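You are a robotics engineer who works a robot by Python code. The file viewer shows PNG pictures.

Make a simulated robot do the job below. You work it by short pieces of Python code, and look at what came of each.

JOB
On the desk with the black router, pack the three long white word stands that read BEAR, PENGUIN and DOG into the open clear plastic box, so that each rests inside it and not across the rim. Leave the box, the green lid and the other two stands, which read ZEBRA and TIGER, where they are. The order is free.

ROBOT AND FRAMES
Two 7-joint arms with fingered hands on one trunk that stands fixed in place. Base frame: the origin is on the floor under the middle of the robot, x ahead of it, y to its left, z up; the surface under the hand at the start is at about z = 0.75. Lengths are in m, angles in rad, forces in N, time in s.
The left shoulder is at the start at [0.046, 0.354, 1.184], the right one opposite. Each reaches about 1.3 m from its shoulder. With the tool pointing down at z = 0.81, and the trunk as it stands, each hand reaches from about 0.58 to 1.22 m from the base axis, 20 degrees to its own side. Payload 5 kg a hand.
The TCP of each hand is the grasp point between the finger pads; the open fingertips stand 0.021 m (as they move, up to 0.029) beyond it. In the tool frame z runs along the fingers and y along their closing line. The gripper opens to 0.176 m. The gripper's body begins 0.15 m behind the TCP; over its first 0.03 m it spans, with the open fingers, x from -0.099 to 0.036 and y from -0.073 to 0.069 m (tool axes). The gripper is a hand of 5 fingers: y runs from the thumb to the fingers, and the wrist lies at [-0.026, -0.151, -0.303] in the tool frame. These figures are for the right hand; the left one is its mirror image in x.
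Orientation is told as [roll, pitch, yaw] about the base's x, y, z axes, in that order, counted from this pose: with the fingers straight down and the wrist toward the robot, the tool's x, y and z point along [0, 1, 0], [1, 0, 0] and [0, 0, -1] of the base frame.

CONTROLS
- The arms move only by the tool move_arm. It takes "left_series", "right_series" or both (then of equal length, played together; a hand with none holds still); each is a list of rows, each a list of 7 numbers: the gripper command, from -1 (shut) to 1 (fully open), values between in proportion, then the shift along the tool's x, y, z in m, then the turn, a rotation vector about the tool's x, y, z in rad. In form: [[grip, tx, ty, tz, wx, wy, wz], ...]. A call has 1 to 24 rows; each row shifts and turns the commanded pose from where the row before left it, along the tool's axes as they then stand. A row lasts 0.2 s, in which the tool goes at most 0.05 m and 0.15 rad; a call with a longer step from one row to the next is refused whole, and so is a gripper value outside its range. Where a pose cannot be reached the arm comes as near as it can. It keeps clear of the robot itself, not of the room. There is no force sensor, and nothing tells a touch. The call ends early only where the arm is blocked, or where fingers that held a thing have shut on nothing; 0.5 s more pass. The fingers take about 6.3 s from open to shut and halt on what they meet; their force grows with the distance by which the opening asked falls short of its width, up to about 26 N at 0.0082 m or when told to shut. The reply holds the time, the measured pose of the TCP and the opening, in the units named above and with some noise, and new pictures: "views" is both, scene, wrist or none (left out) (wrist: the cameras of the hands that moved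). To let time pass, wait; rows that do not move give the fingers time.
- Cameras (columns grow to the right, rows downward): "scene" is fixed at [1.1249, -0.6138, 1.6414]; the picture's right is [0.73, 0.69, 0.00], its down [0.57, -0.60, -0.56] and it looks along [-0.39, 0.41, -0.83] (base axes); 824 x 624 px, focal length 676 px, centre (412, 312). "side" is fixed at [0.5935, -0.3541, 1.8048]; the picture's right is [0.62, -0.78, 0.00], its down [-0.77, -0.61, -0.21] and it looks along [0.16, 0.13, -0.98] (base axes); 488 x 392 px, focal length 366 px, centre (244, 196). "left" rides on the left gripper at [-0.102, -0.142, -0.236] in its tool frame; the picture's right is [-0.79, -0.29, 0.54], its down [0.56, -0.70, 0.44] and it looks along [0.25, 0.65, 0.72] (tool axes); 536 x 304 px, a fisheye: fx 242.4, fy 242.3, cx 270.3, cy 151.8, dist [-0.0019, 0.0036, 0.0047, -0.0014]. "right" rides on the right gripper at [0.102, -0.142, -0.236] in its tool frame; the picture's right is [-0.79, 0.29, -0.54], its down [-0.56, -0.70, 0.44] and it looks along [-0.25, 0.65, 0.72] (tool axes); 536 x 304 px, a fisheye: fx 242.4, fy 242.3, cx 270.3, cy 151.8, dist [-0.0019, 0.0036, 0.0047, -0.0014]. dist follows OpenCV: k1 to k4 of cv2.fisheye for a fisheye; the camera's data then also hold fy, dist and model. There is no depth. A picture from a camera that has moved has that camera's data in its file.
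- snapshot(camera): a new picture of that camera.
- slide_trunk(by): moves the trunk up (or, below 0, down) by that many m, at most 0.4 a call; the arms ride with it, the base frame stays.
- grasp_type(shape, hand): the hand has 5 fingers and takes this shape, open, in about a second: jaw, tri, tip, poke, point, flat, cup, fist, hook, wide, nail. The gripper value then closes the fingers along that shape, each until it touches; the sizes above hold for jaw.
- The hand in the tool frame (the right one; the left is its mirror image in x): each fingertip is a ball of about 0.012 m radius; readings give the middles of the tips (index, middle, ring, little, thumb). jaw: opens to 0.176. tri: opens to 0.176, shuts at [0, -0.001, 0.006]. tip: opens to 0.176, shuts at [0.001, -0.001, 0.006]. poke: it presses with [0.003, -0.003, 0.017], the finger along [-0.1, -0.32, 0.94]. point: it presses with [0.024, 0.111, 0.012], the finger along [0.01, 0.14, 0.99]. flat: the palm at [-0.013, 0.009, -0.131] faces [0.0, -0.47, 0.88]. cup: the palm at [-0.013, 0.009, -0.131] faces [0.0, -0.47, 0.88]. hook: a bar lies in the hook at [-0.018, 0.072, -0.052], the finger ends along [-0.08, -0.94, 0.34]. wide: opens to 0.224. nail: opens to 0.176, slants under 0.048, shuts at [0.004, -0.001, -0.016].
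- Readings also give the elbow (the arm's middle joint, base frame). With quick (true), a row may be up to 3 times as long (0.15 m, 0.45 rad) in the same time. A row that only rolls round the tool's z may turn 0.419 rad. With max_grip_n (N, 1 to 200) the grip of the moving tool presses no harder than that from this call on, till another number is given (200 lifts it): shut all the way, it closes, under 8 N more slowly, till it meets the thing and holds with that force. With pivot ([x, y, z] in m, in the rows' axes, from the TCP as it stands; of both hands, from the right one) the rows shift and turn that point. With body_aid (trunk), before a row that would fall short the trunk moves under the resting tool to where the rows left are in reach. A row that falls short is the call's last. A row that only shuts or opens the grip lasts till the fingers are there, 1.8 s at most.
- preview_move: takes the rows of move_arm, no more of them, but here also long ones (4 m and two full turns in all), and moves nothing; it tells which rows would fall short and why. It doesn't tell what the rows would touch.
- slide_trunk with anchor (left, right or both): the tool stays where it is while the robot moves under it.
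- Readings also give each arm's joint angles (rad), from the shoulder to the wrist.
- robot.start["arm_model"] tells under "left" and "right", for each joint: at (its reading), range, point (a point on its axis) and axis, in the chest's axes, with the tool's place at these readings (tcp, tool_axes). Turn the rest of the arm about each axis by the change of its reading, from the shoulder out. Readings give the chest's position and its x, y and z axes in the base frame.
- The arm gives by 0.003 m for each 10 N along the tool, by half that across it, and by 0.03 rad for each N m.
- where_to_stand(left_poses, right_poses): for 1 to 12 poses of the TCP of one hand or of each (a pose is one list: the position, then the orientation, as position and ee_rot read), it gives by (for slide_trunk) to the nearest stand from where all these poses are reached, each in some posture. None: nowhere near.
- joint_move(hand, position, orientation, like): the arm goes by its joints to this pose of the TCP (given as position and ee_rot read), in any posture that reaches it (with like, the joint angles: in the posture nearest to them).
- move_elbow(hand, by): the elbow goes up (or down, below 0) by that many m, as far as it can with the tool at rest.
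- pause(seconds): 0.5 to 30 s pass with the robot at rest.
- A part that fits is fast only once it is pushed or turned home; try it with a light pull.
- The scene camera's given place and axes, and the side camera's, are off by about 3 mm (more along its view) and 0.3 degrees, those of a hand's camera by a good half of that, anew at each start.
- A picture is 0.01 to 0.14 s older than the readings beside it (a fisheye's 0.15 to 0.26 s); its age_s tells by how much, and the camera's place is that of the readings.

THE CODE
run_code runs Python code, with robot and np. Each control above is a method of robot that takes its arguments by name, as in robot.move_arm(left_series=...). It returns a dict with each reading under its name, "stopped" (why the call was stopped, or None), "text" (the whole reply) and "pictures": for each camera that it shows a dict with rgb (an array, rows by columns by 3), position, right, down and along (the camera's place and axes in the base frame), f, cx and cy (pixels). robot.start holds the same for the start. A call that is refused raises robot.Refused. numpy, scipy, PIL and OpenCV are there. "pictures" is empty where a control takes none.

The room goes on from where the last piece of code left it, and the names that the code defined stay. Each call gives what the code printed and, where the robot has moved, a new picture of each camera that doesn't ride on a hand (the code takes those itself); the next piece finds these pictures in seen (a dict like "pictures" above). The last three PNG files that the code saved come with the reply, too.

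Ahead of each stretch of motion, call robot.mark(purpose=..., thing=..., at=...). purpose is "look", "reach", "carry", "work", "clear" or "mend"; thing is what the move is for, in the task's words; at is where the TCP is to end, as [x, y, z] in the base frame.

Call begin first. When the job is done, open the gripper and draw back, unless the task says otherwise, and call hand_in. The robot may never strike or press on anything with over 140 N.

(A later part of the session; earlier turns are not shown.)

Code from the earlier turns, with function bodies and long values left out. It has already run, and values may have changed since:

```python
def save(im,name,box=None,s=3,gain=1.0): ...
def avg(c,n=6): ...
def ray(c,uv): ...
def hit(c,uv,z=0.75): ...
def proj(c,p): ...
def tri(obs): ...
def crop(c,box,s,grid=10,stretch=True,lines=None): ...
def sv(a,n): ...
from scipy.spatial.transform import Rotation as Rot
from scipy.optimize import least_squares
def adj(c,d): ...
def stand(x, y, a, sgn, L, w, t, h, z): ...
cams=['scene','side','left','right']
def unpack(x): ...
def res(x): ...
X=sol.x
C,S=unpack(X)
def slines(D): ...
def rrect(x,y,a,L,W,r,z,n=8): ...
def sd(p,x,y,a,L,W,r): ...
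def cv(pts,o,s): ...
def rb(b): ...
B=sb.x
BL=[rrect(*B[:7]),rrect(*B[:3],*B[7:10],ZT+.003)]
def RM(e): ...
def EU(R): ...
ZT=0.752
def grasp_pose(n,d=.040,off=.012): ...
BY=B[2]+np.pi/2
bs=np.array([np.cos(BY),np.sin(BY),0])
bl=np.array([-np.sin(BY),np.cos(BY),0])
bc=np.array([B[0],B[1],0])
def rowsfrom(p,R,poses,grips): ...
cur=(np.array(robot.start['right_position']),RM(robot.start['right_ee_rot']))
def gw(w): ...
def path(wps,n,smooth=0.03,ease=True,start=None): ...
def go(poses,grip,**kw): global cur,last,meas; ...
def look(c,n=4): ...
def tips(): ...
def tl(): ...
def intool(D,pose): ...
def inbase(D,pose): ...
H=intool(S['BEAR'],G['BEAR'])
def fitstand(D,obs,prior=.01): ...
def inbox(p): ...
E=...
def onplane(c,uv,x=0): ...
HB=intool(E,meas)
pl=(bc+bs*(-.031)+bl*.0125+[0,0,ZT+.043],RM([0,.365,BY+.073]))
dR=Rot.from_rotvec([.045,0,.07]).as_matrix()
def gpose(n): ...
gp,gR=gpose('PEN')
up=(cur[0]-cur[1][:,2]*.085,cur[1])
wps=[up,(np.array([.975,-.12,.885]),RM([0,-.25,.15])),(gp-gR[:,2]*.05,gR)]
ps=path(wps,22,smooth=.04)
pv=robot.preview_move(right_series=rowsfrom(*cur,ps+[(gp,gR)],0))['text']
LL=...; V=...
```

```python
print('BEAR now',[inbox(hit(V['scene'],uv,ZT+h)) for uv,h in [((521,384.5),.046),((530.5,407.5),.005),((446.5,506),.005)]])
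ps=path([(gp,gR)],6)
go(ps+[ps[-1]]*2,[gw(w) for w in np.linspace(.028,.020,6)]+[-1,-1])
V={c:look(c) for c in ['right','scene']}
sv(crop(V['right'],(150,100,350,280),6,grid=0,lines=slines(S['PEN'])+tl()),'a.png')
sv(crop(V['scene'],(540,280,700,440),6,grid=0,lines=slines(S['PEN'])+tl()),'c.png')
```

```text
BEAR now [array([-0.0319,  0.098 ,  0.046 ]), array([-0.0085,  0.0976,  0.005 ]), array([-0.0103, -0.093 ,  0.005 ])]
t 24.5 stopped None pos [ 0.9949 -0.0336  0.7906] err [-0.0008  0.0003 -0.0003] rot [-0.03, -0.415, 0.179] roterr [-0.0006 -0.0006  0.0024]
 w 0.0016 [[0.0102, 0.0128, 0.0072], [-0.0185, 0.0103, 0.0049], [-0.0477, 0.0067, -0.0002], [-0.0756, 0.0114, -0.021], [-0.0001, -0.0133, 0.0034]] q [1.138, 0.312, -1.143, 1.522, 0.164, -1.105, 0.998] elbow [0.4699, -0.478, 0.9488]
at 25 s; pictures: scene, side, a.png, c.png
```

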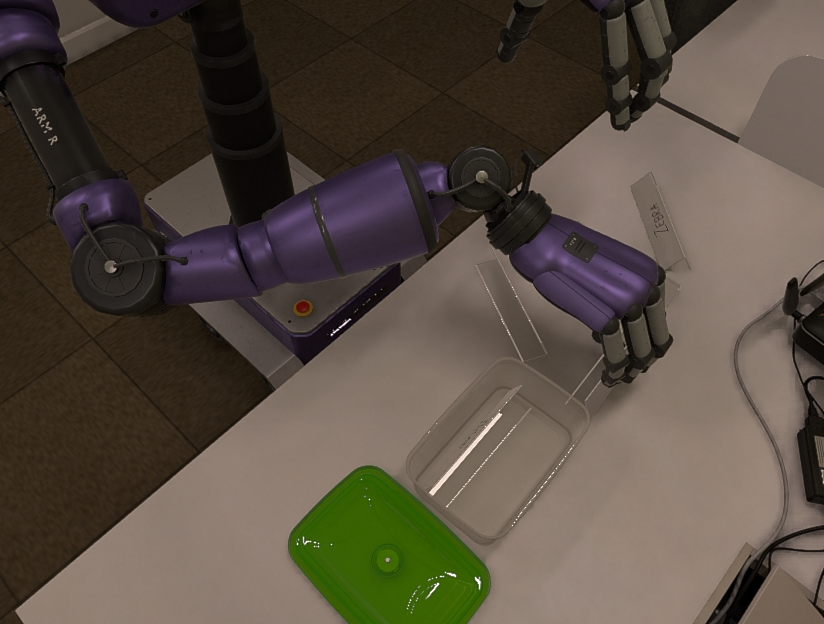

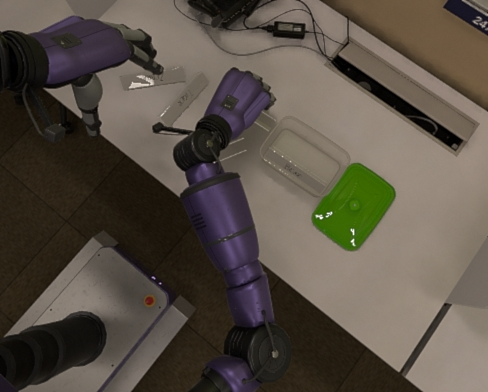

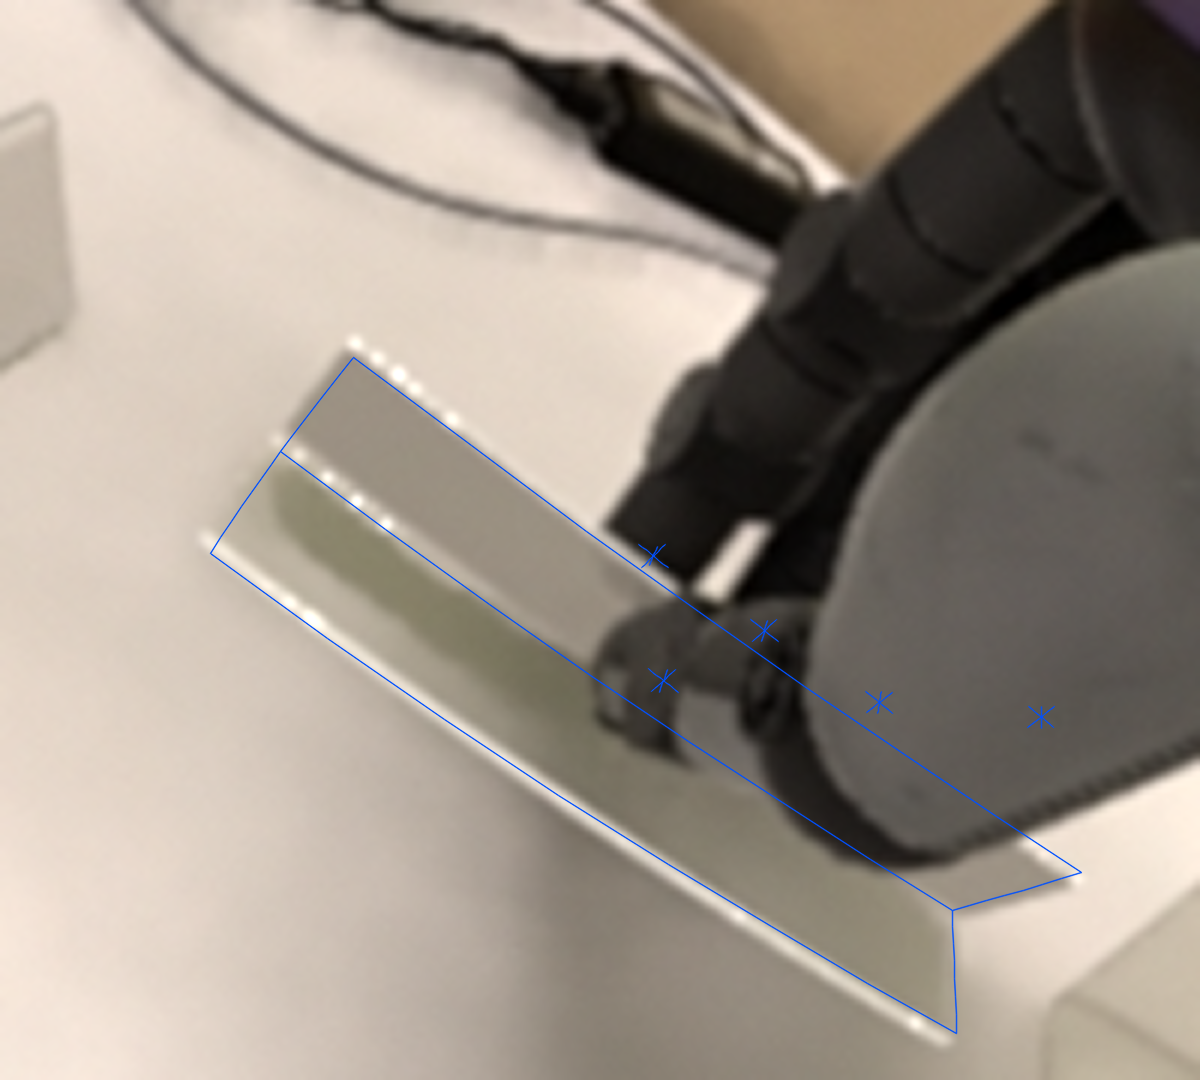

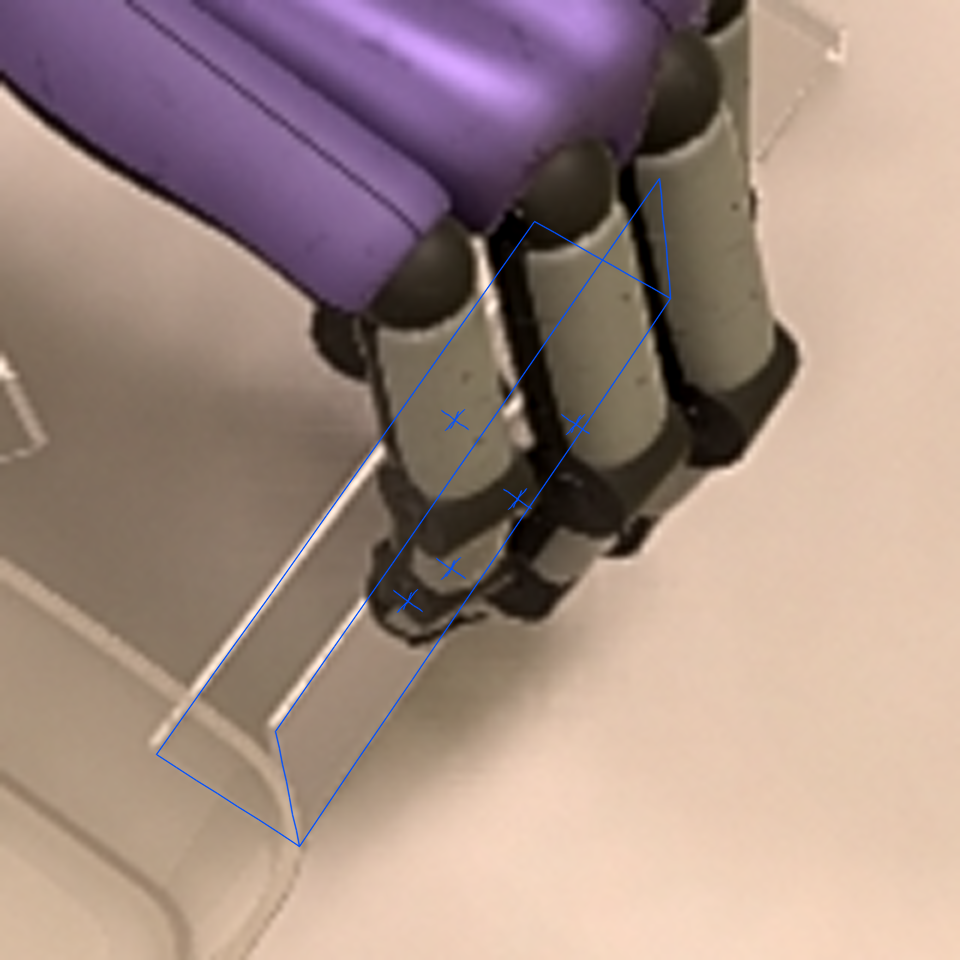

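```python
H=intool(S['PEN'],(gp,gR))
Rp=Rot.from_euler('z',BY-.0998+.02).as_matrix()@gR
pp=bc+bs*.034+bl*.012
robot.mark(purpose='carry',thing='PENGUIN word stand',at=[float(v) for v in pp+[0,0,.796]])
ps=path([(gp+[0,0,.11],gR),(pp+[0,0,.885],Rp)],17,smooth=.03)
print(np.array([p for p,_ in ps])[:9])
go(ps,-1)
V={c:look(c) for c in cams};V['left']=adj(V['left'],X[12:18])
LL=slines(inbase(H,meas))+tl()+BL
sv(crop(V['right'],(150,110,370,304),5,lines=LL),'a.png')
sv(crop(V['left'],(350,0,490,130),8,lines=LL),'b.png')
sv(crop(V['scene'],(380,320,620,560),5,lines=LL),'c.png')
```

```text
[[ 0.9957 -0.0339  0.8002]
 [ 0.9957 -0.0339  0.8136]
 [ 0.9957 -0.0339  0.8306]
 [ 0.9957 -0.0339  0.8506]
 [ 0.9957 -0.034   0.8729]
 [ 0.9956 -0.0383  0.8927]
 [ 0.9954 -0.0566  0.8989]
 [ 0.9951 -0.0826  0.8976]
 [ 0.9947 -0.1094  0.8957]]
t 28.5 stopped None pos [ 0.9917 -0.2687  0.8868] err [-0.001  -0.0008  0.0018] rot [-0.029, -0.414, 0.14] roterr [ 0.0002  0.0005 -0.0043]
 w 0.0017 [[0.011, 0.0114, 0.0069], [-0.018, 0.0122, 0.0059], [-0.0471, 0.0061, -0.0002], [-0.0756, 0.0114, -0.021], [0.0014, -0.0125, 0.004]] q [1.166, 0.688, -1.002, 1.733, 0.438, -1.068, 0.838] elbow [0.41, -0.6469, 1.0041]
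at 28 s; pictures: scene, side, a.png, b.png, c.png
```

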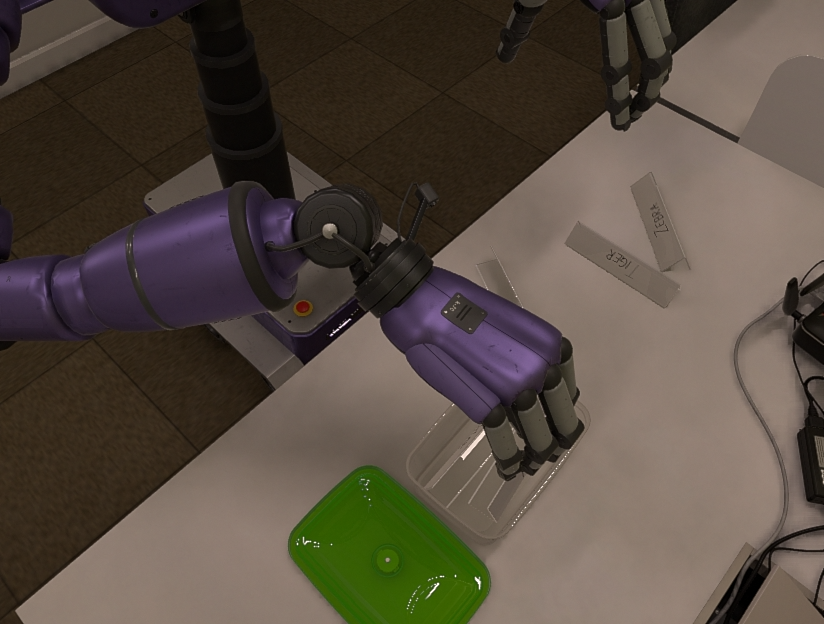

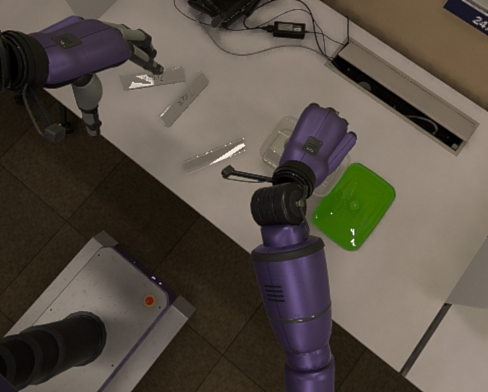

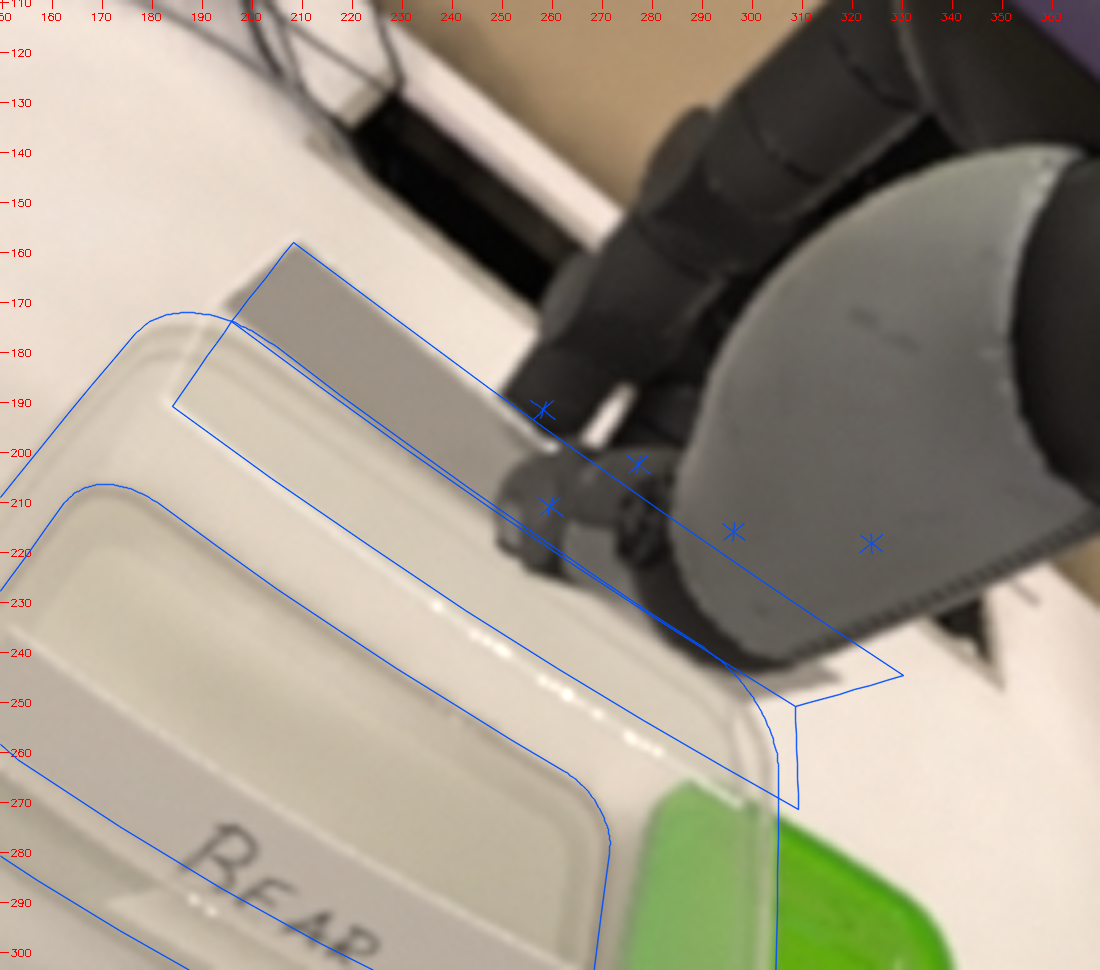

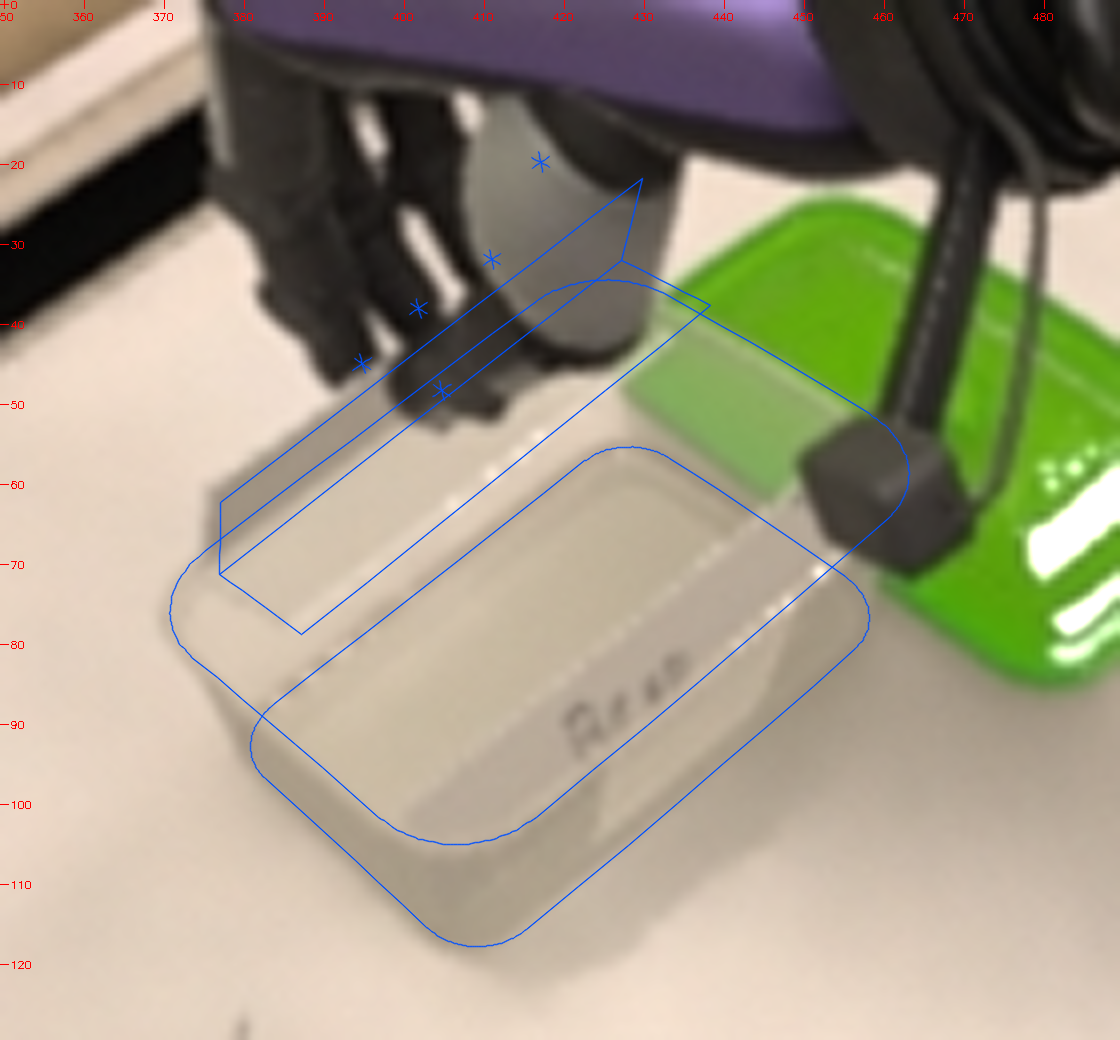

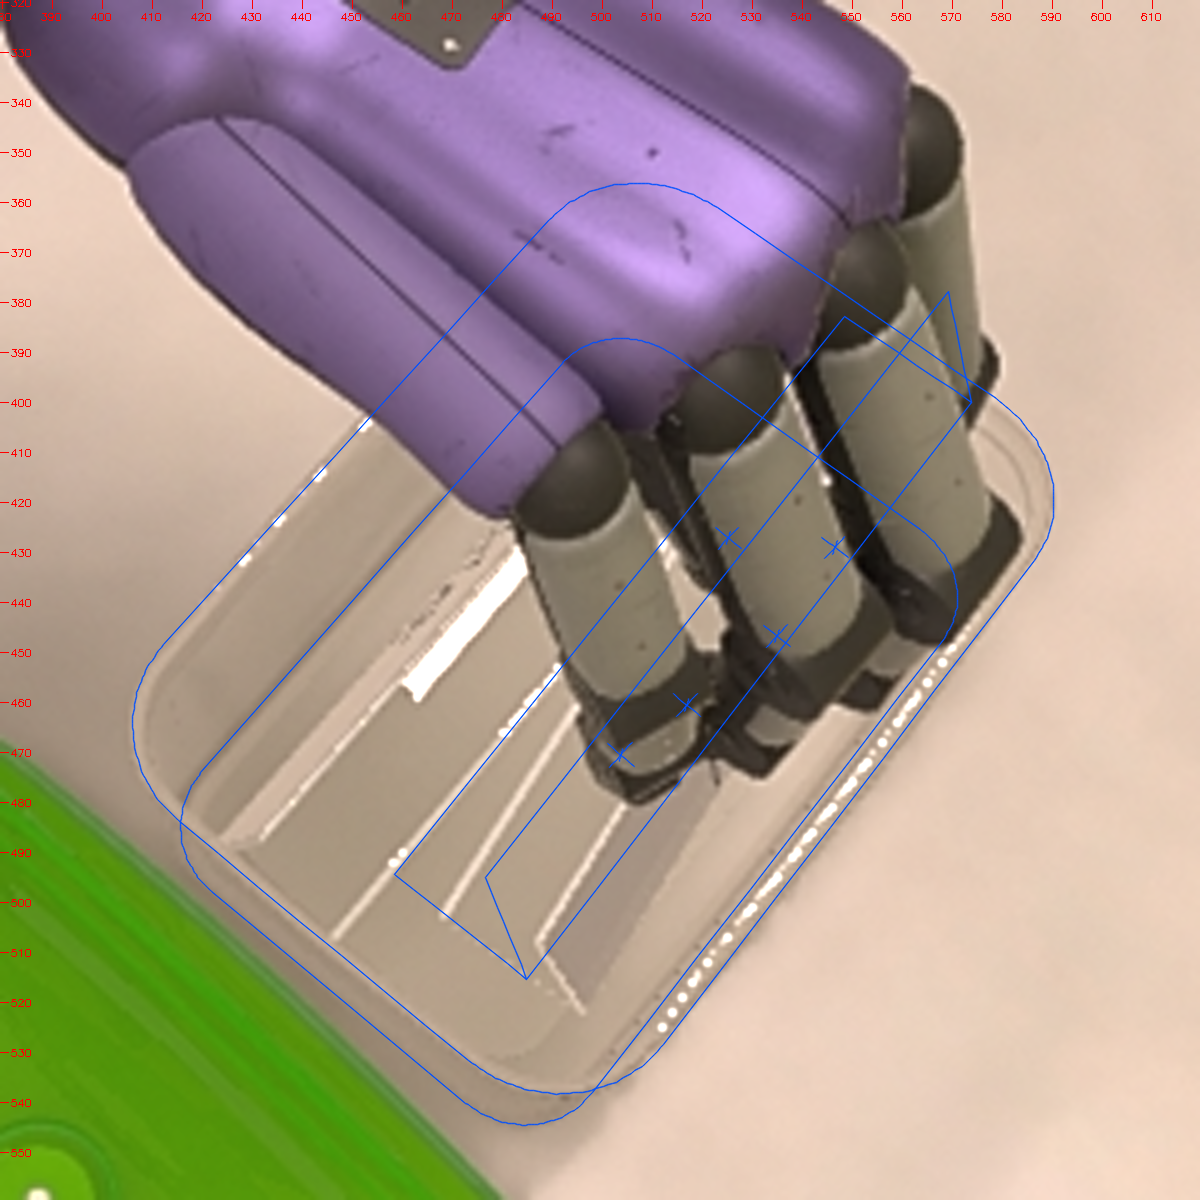

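```python
E=fitstand(inbase(H,meas),{'scene':dict(A1=(496.3,522),T1=(486.7,508.5),F1=(467.8,503)),'left':dict(T0=(375.3,60.5),A0=(375,69.5)),'right':dict(T0=(209.5,157.5),F0=(184.5,190),A0=(193.5,171.5),T1=(318.8,244.7),F1=(298,270.5),A1=(297,250))},prior=.02)
for k in E: print(k,inbox(E[k]),intool(E,meas)[k])
print('tcp',inbox(meas[0]))
LL=slines(E)
sv(crop(V['right'],(150,110,370,304),5,lines=LL),'a.png')
sv(crop(V['left'],(350,0,490,130),8,lines=LL),'b.png')
sv(crop(V['side'],(250,90,370,210),8,lines=LL),'c.png')
```

```text
[ 0.0069  0.0028 -0.0092  0.1016  0.0523  0.0645] [-1.7  1.4 -1.2 -0.2 -0.5  1.   1.3  0.8  0.5  2.5  0.4 -0.6 -0.7 -1.4 -0.2 -0.2 -0.1 -0.5  0.2 -1.3 -0.7 -0.5  0.2  0.1 -0.3  0.2  0.1  0.2]
A0 [0.0446 0.1012 0.0982] [0.0897 0.0034 0.0389]
F0 [0.0056 0.0979 0.1004] [ 0.0895 -0.0315  0.0211]
T0 [0.0308 0.0957 0.1397] [ 0.0842  0.0071 -0.0047]
A1 [ 0.0597 -0.0923  0.0775] [-0.1038 -0.0074  0.0623]
F1 [ 0.0207 -0.0956  0.0797] [-0.104  -0.0423  0.0446]
T1 [ 0.0459 -0.0978  0.119 ] [-0.1093 -0.0037  0.0188]
tcp [0.033  0.0112 0.1348]
at 28 s; pictures: a.png, b.png, c.png
```

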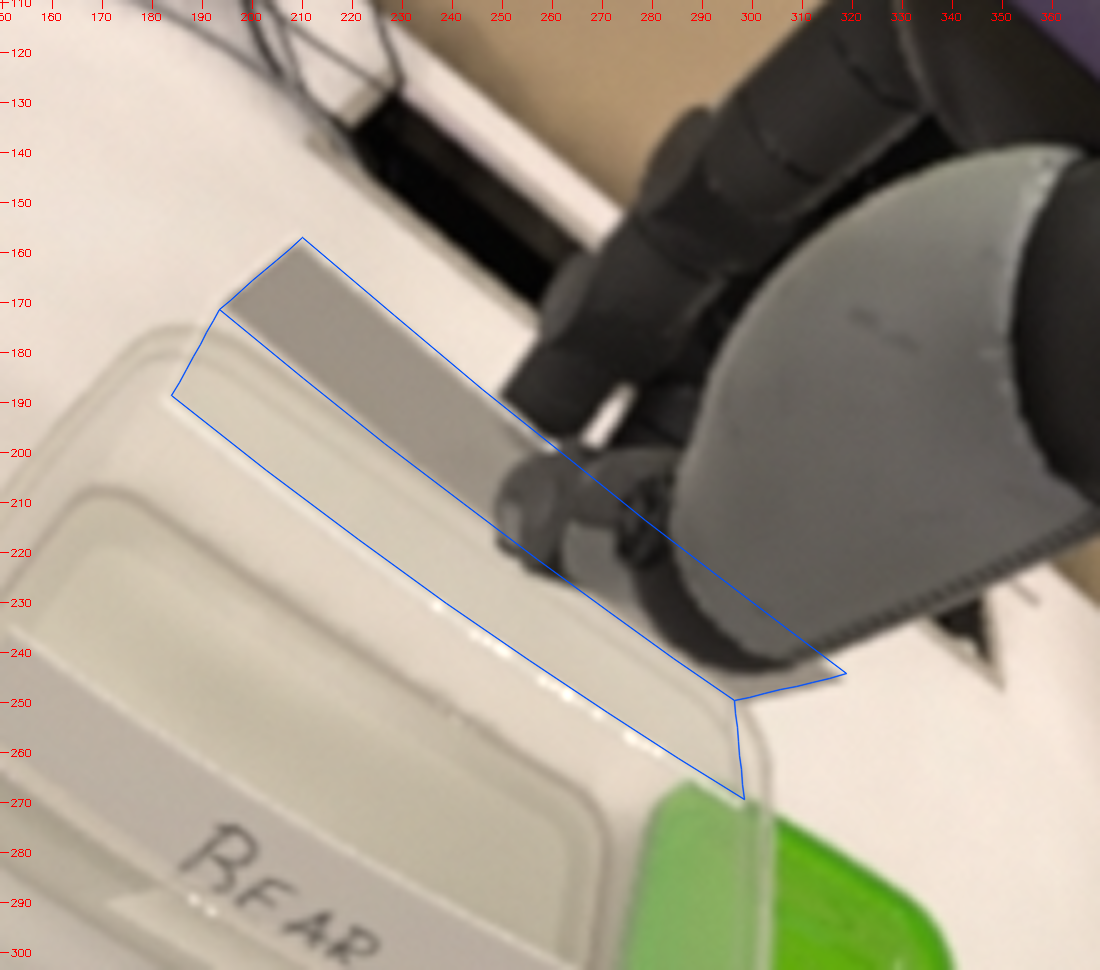

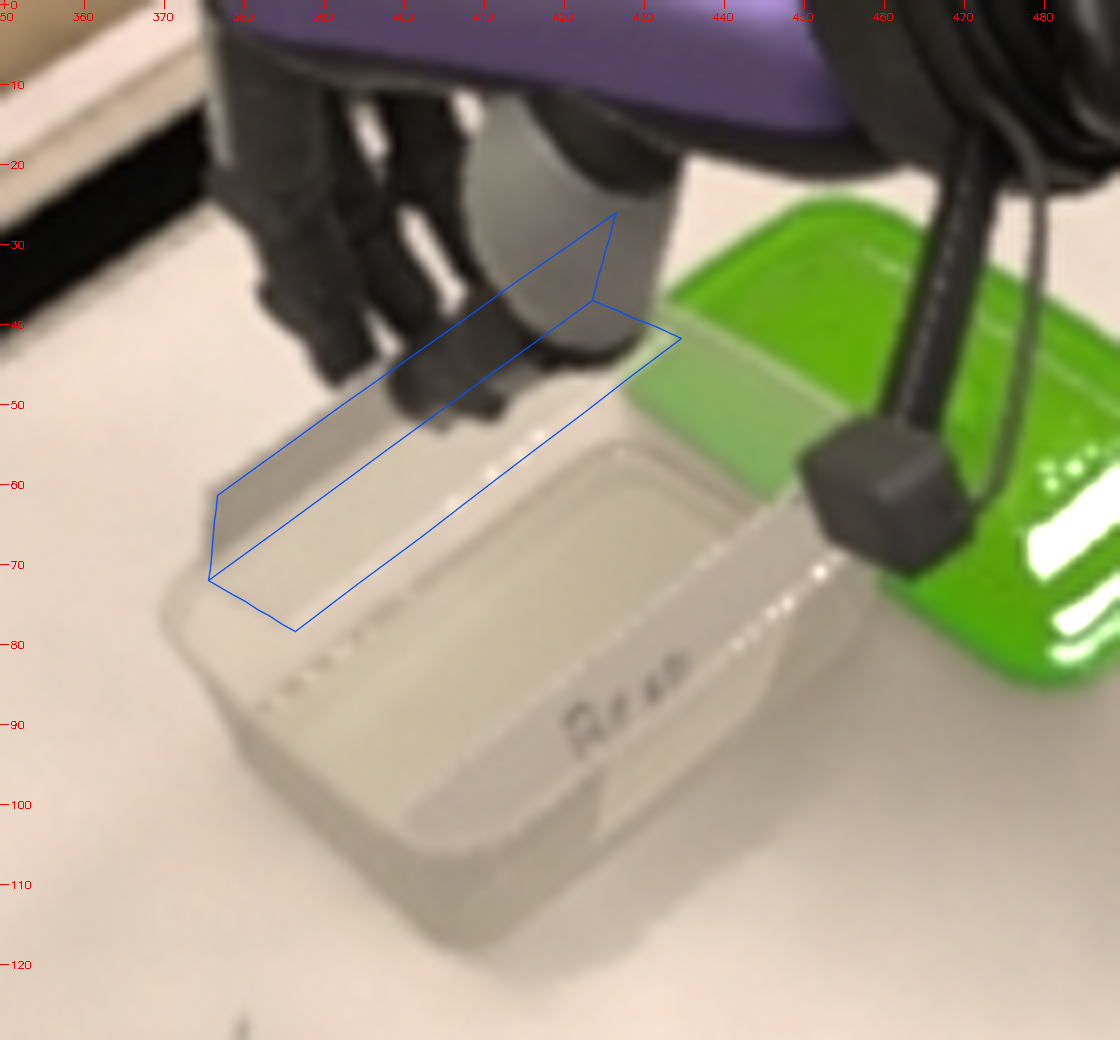

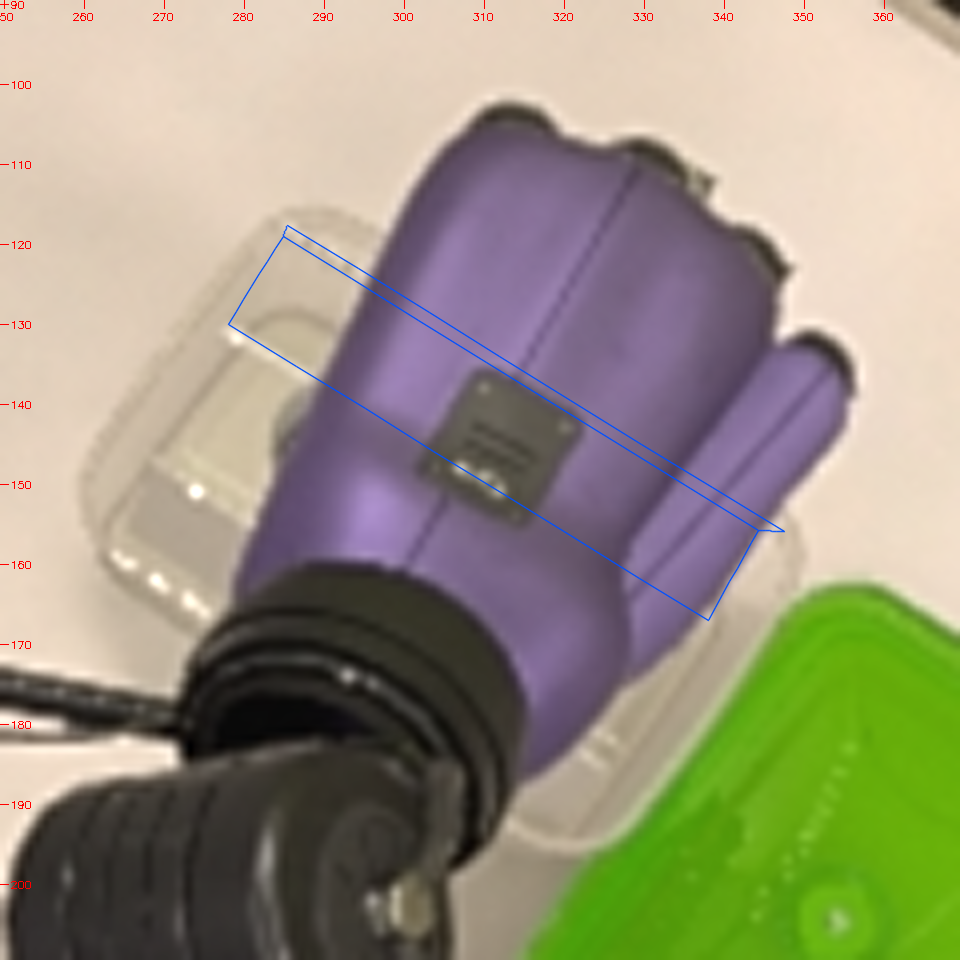

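```python
def frame(D):
    c=(D['A0']+D['A1'])/2;x=D['A0']-D['A1'];x/=np.linalg.norm(x);y=D['F0']-D['A0'];y-=x*(x@y);y/=np.linalg.norm(y)
    return c,np.c_[x,y,np.cross(x,y)]
def place_pose(E,s,h,l=0,tilt=0):
    c=bc+bs*s+bl*l;T=stand(c[0],c[1],B[2],-1,*X[24:28],ZT+h)
    c0,F0=frame(E);c1,F1=frame(T);R=Rot.from_rotvec(bl*tilt).as_matrix()@F1@F0.T
    return c1+R@(meas[0]-c0),R@meas[1]
HP=intool(E,meas)
pl=place_pose(E,.050,.006,tilt=.02)
print(inbox(pl[0]),EU(pl[1]))
mid=(pl[0]+[0,0,.045],pl[1])
robot.mark(purpose='carry',thing='PENGUIN word stand',at=[float(v) for v in pl[0]])
go(path([mid,pl],10),-1)
V={c:look(c) for c in cams};V['left']=adj(V['left'],X[12:18])
LL=slines(inbase(HP,meas))+tl()+BL
sv(crop(V['right'],(150,110,370,304),5,lines=LL),'a.png')
sv(crop(V['left'],(350,0,490,130),8,lines=LL),'b.png')
sv(crop(V['scene'],(380,320,620,560),5,lines=LL),'c.png')
```

```text
[0.0304 0.0132 0.0523] [-0.1465 -0.433   0.1091]
t 30.9 stopped None pos [ 0.9865 -0.266   0.8037] err [-0.0025  0.0009 -0.0006] rot [-0.144, -0.43, 0.107] roterr [ 0.0019  0.0032 -0.001 ]
 w 0.0017 [[0.011, 0.0114, 0.0069], [-0.0184, 0.0104, 0.0065], [-0.0471, 0.0061, -0.0002], [-0.0756, 0.0114, -0.021], [0.0014, -0.0125, 0.004]] q [1.089, 0.63, -1.079, 1.714, 0.187, -1.124, 0.949] elbow [0.4079, -0.6227, 0.9635]
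at 31 s; pictures: scene, side, a.png, b.png, c.png
```

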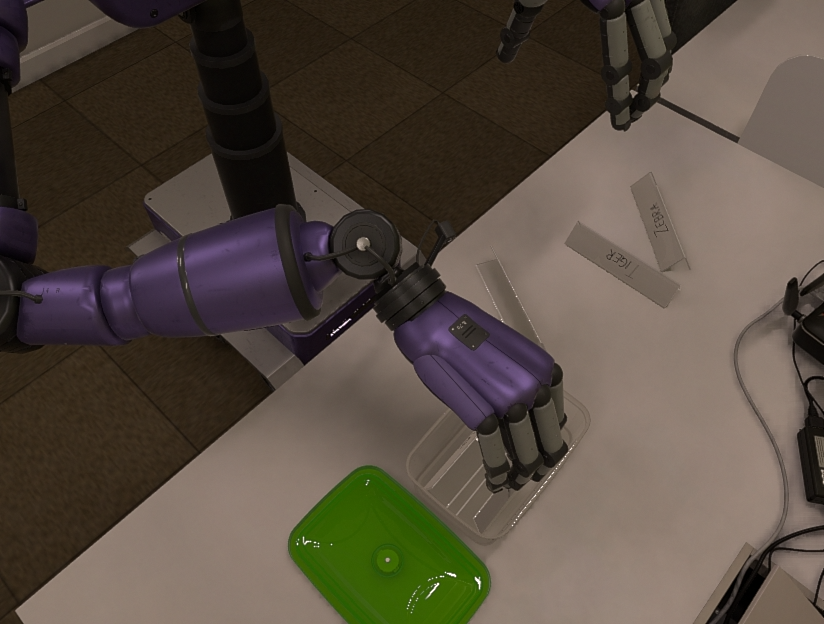

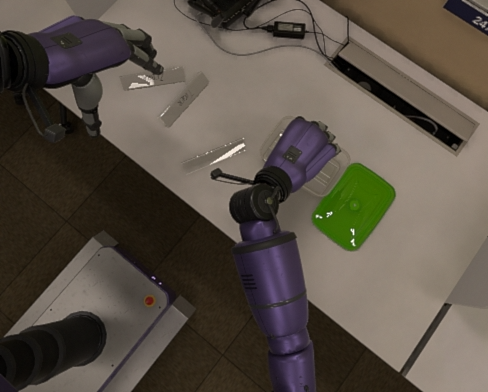

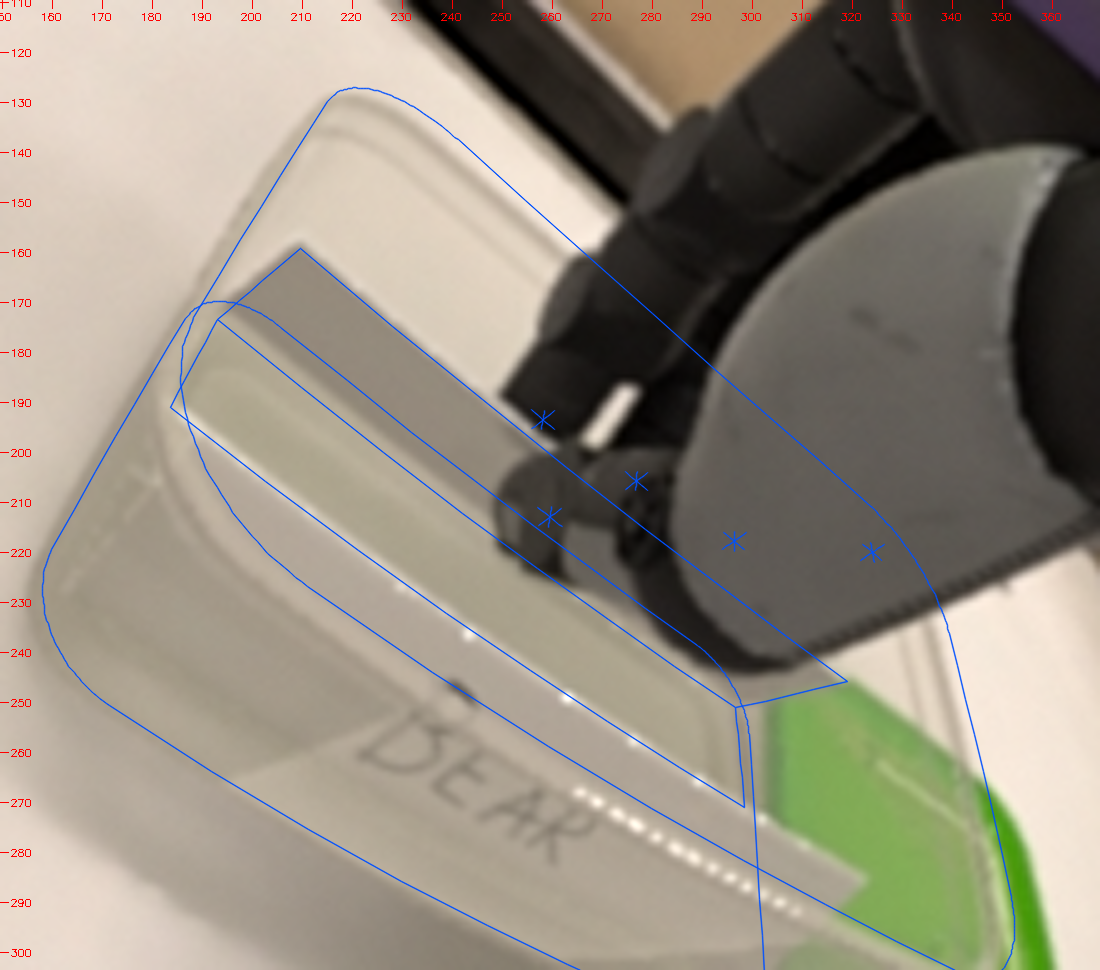

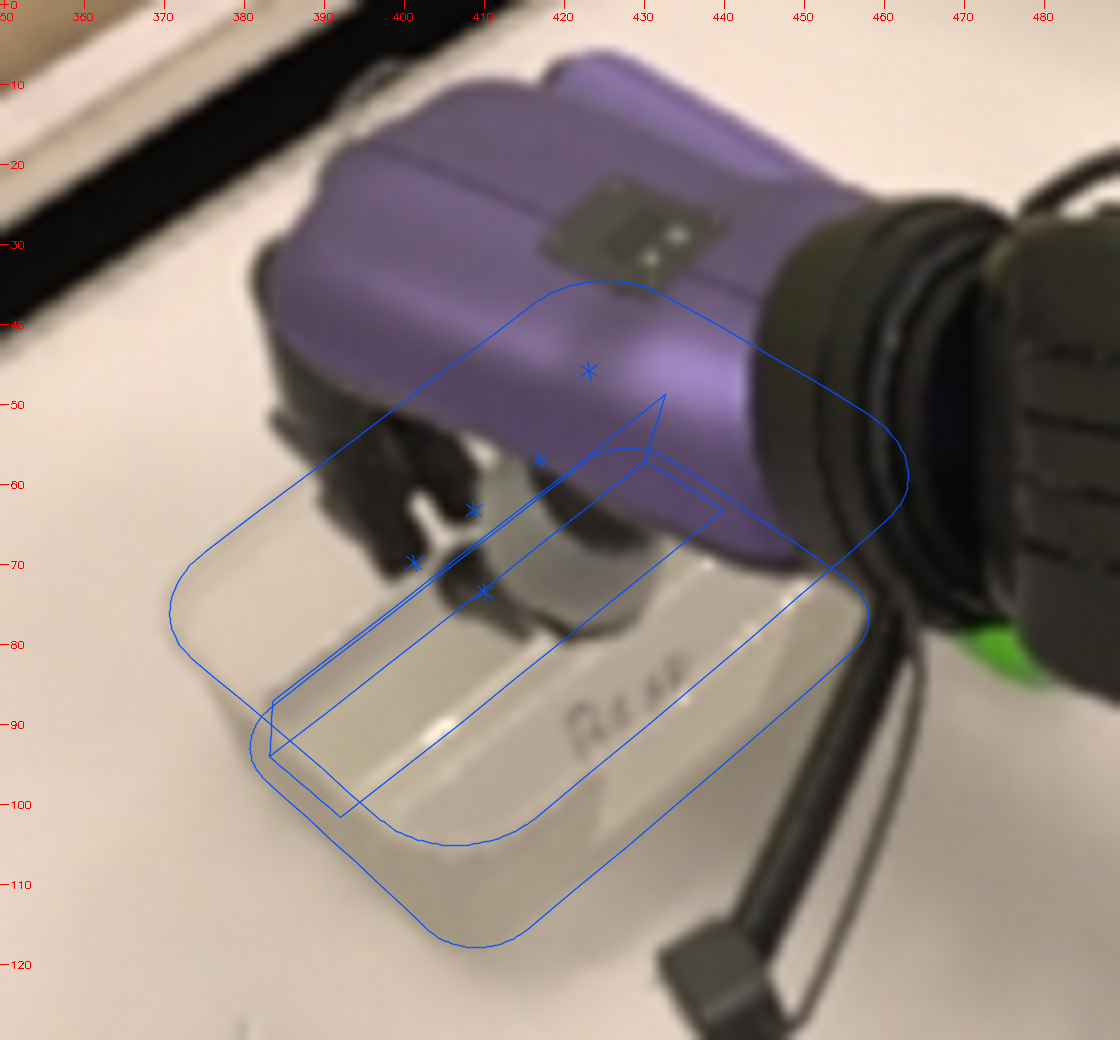

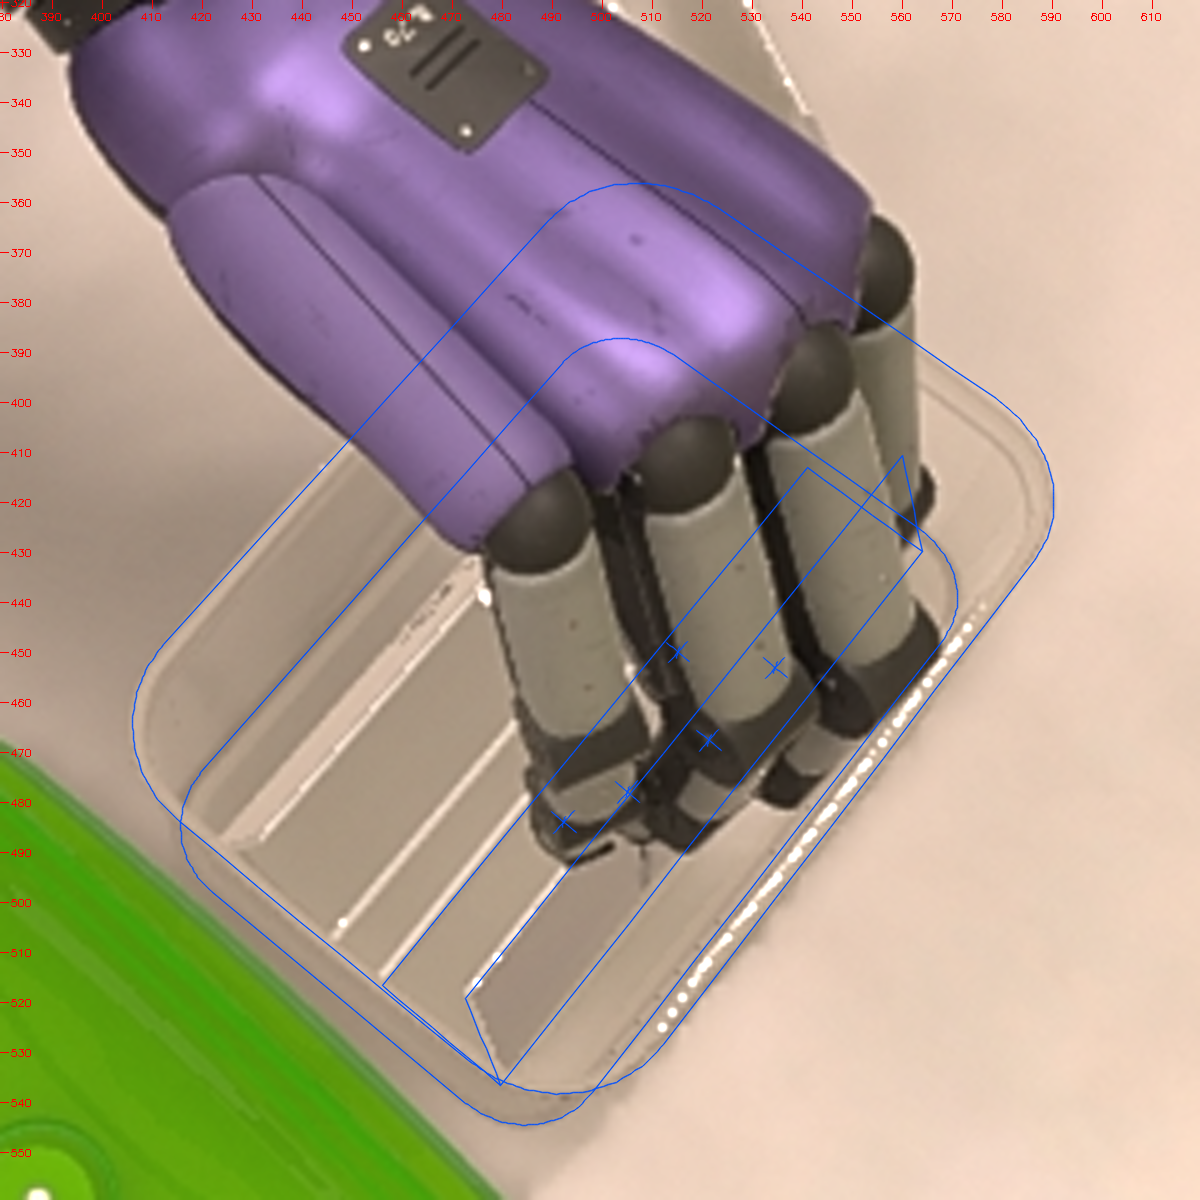

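```python
def gpose(n,d=.037):
    p,R=grasp_pose(n,d=d,off=.009);R=R@dR.T
    return p+R[:,1]*.001,R
gp,gR=gpose('DOG');print(gp,EU(gR))
up=(cur[0]-bs*.028+[0,0,.075],cur[1])
wps=[up,(np.array([.835,-.125,.878]),RM([-.05,-.42,.95])),(gp-gR[:,2]*.05,gR)]
ps=path(wps,22,smooth=.04)
print(np.array([np.r_[p,EU(R)] for p,R in ps])[::2])
pv=robot.preview_move(right_series=rowsfrom(*cur,ps+[(gp,gR)],0))['text'];print(pv)
if pv.startswith('every'):
    robot.mark(purpose='clear',thing='PENGUIN word stand',at=[float(v) for v in up[0]])
    go([cur],gw(.014))
    robot.mark(purpose='reach',thing='DOG word stand',at=[float(v) for v in gp])
    go(ps,[gw(.014)]*7+[gw(.028)]*15)
    V={c:look(c) for c in cams};V['left']=adj(V['left'],X[12:18])
    LL=slines(S['DOG'])+tl()+BL
    sv(crop(V['right'],(0,0,536,304),3,grid=0,lines=LL),'a.png')
    sv(crop(V['left'],(330,20,490,230),6,lines=None),'b.png')
    sv(crop(V['scene'],(380,220,640,560),4,lines=LL),'c.png')
```

```text
[ 0.8078 -0.0544  0.7879] [-0.0293 -0.4145  1.1527]
[[ 0.9859 -0.267   0.8127 -0.1465 -0.433   0.1091]
 [ 0.9762 -0.2674  0.8385 -0.1464 -0.4329  0.1094]
 [ 0.9624 -0.2653  0.8691 -0.1448 -0.432   0.1252]
 [ 0.9436 -0.2483  0.879  -0.1342 -0.4268  0.2265]
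 [ 0.9216 -0.2234  0.8789 -0.1179 -0.4209  0.373 ]
 [ 0.8984 -0.1971  0.8787 -0.1    -0.4171  0.5272]
 [ 0.8753 -0.1708  0.8784 -0.0817 -0.4159  0.6814]
 [ 0.8533 -0.1458  0.8781 -0.0642 -0.4172  0.8279]
 [ 0.8332 -0.1215  0.8725 -0.0496 -0.4185  0.957 ]
 [ 0.8155 -0.0969  0.8543 -0.0391 -0.4166  1.0578]
 [ 0.8025 -0.0783  0.8387 -0.0317 -0.4149  1.1294]]
every row is in reach
right fingertips at the last pose, as now bent (base frame): [[0.802, -0.038, 0.787], [0.829, -0.051, 0.789], [0.852, -0.069, 0.793], [0.875, -0.084, 0.815], [0.802, -0.063, 0.781]]
t 32.2 stopped None pos [ 0.9862 -0.2662  0.8037] err [-0.0028  0.0007 -0.0006] rot [-0.144, -0.43, 0.107] roterr [ 0.0019  0.0032 -0.001 ]
 w 0.0118 [[0.01, 0.019, 0.0065], [-0.0197, 0.019, 0.0061], [-0.0473, 0.02, -0.0004], [-0.0753, 0.0232, -0.021], [0.0001, -0.0209, 0.0058]] q [1.087, 0.63, -1.079, 1.714, 0.187, -1.124, 0.949] elbow [0.4079, -0.6227, 0.9635]
t 37.0 stopped None pos [ 0.7986 -0.072   0.8342] err [0.0003 0.0002 0.0006] rot [-0.033, -0.415, 1.153] roterr [-0.0009 -0.0033 -0.0012]
 w 0.0242 [[0.011, 0.0268, 0.0065], [-0.0199, 0.0254, 0.0067], [-0.0482, 0.0271, 0.0005], [-0.075, 0.0315, -0.0208], [-0.0002, -0.0279, 0.0061]] q [1.22, 0.761, -1.218, 1.791, 1.503, -0.616, -0.325] elbow [0.3966, -0.6716, 1.0266]
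at 37 s; pictures: scene, side, a.png, b.png, c.png
```

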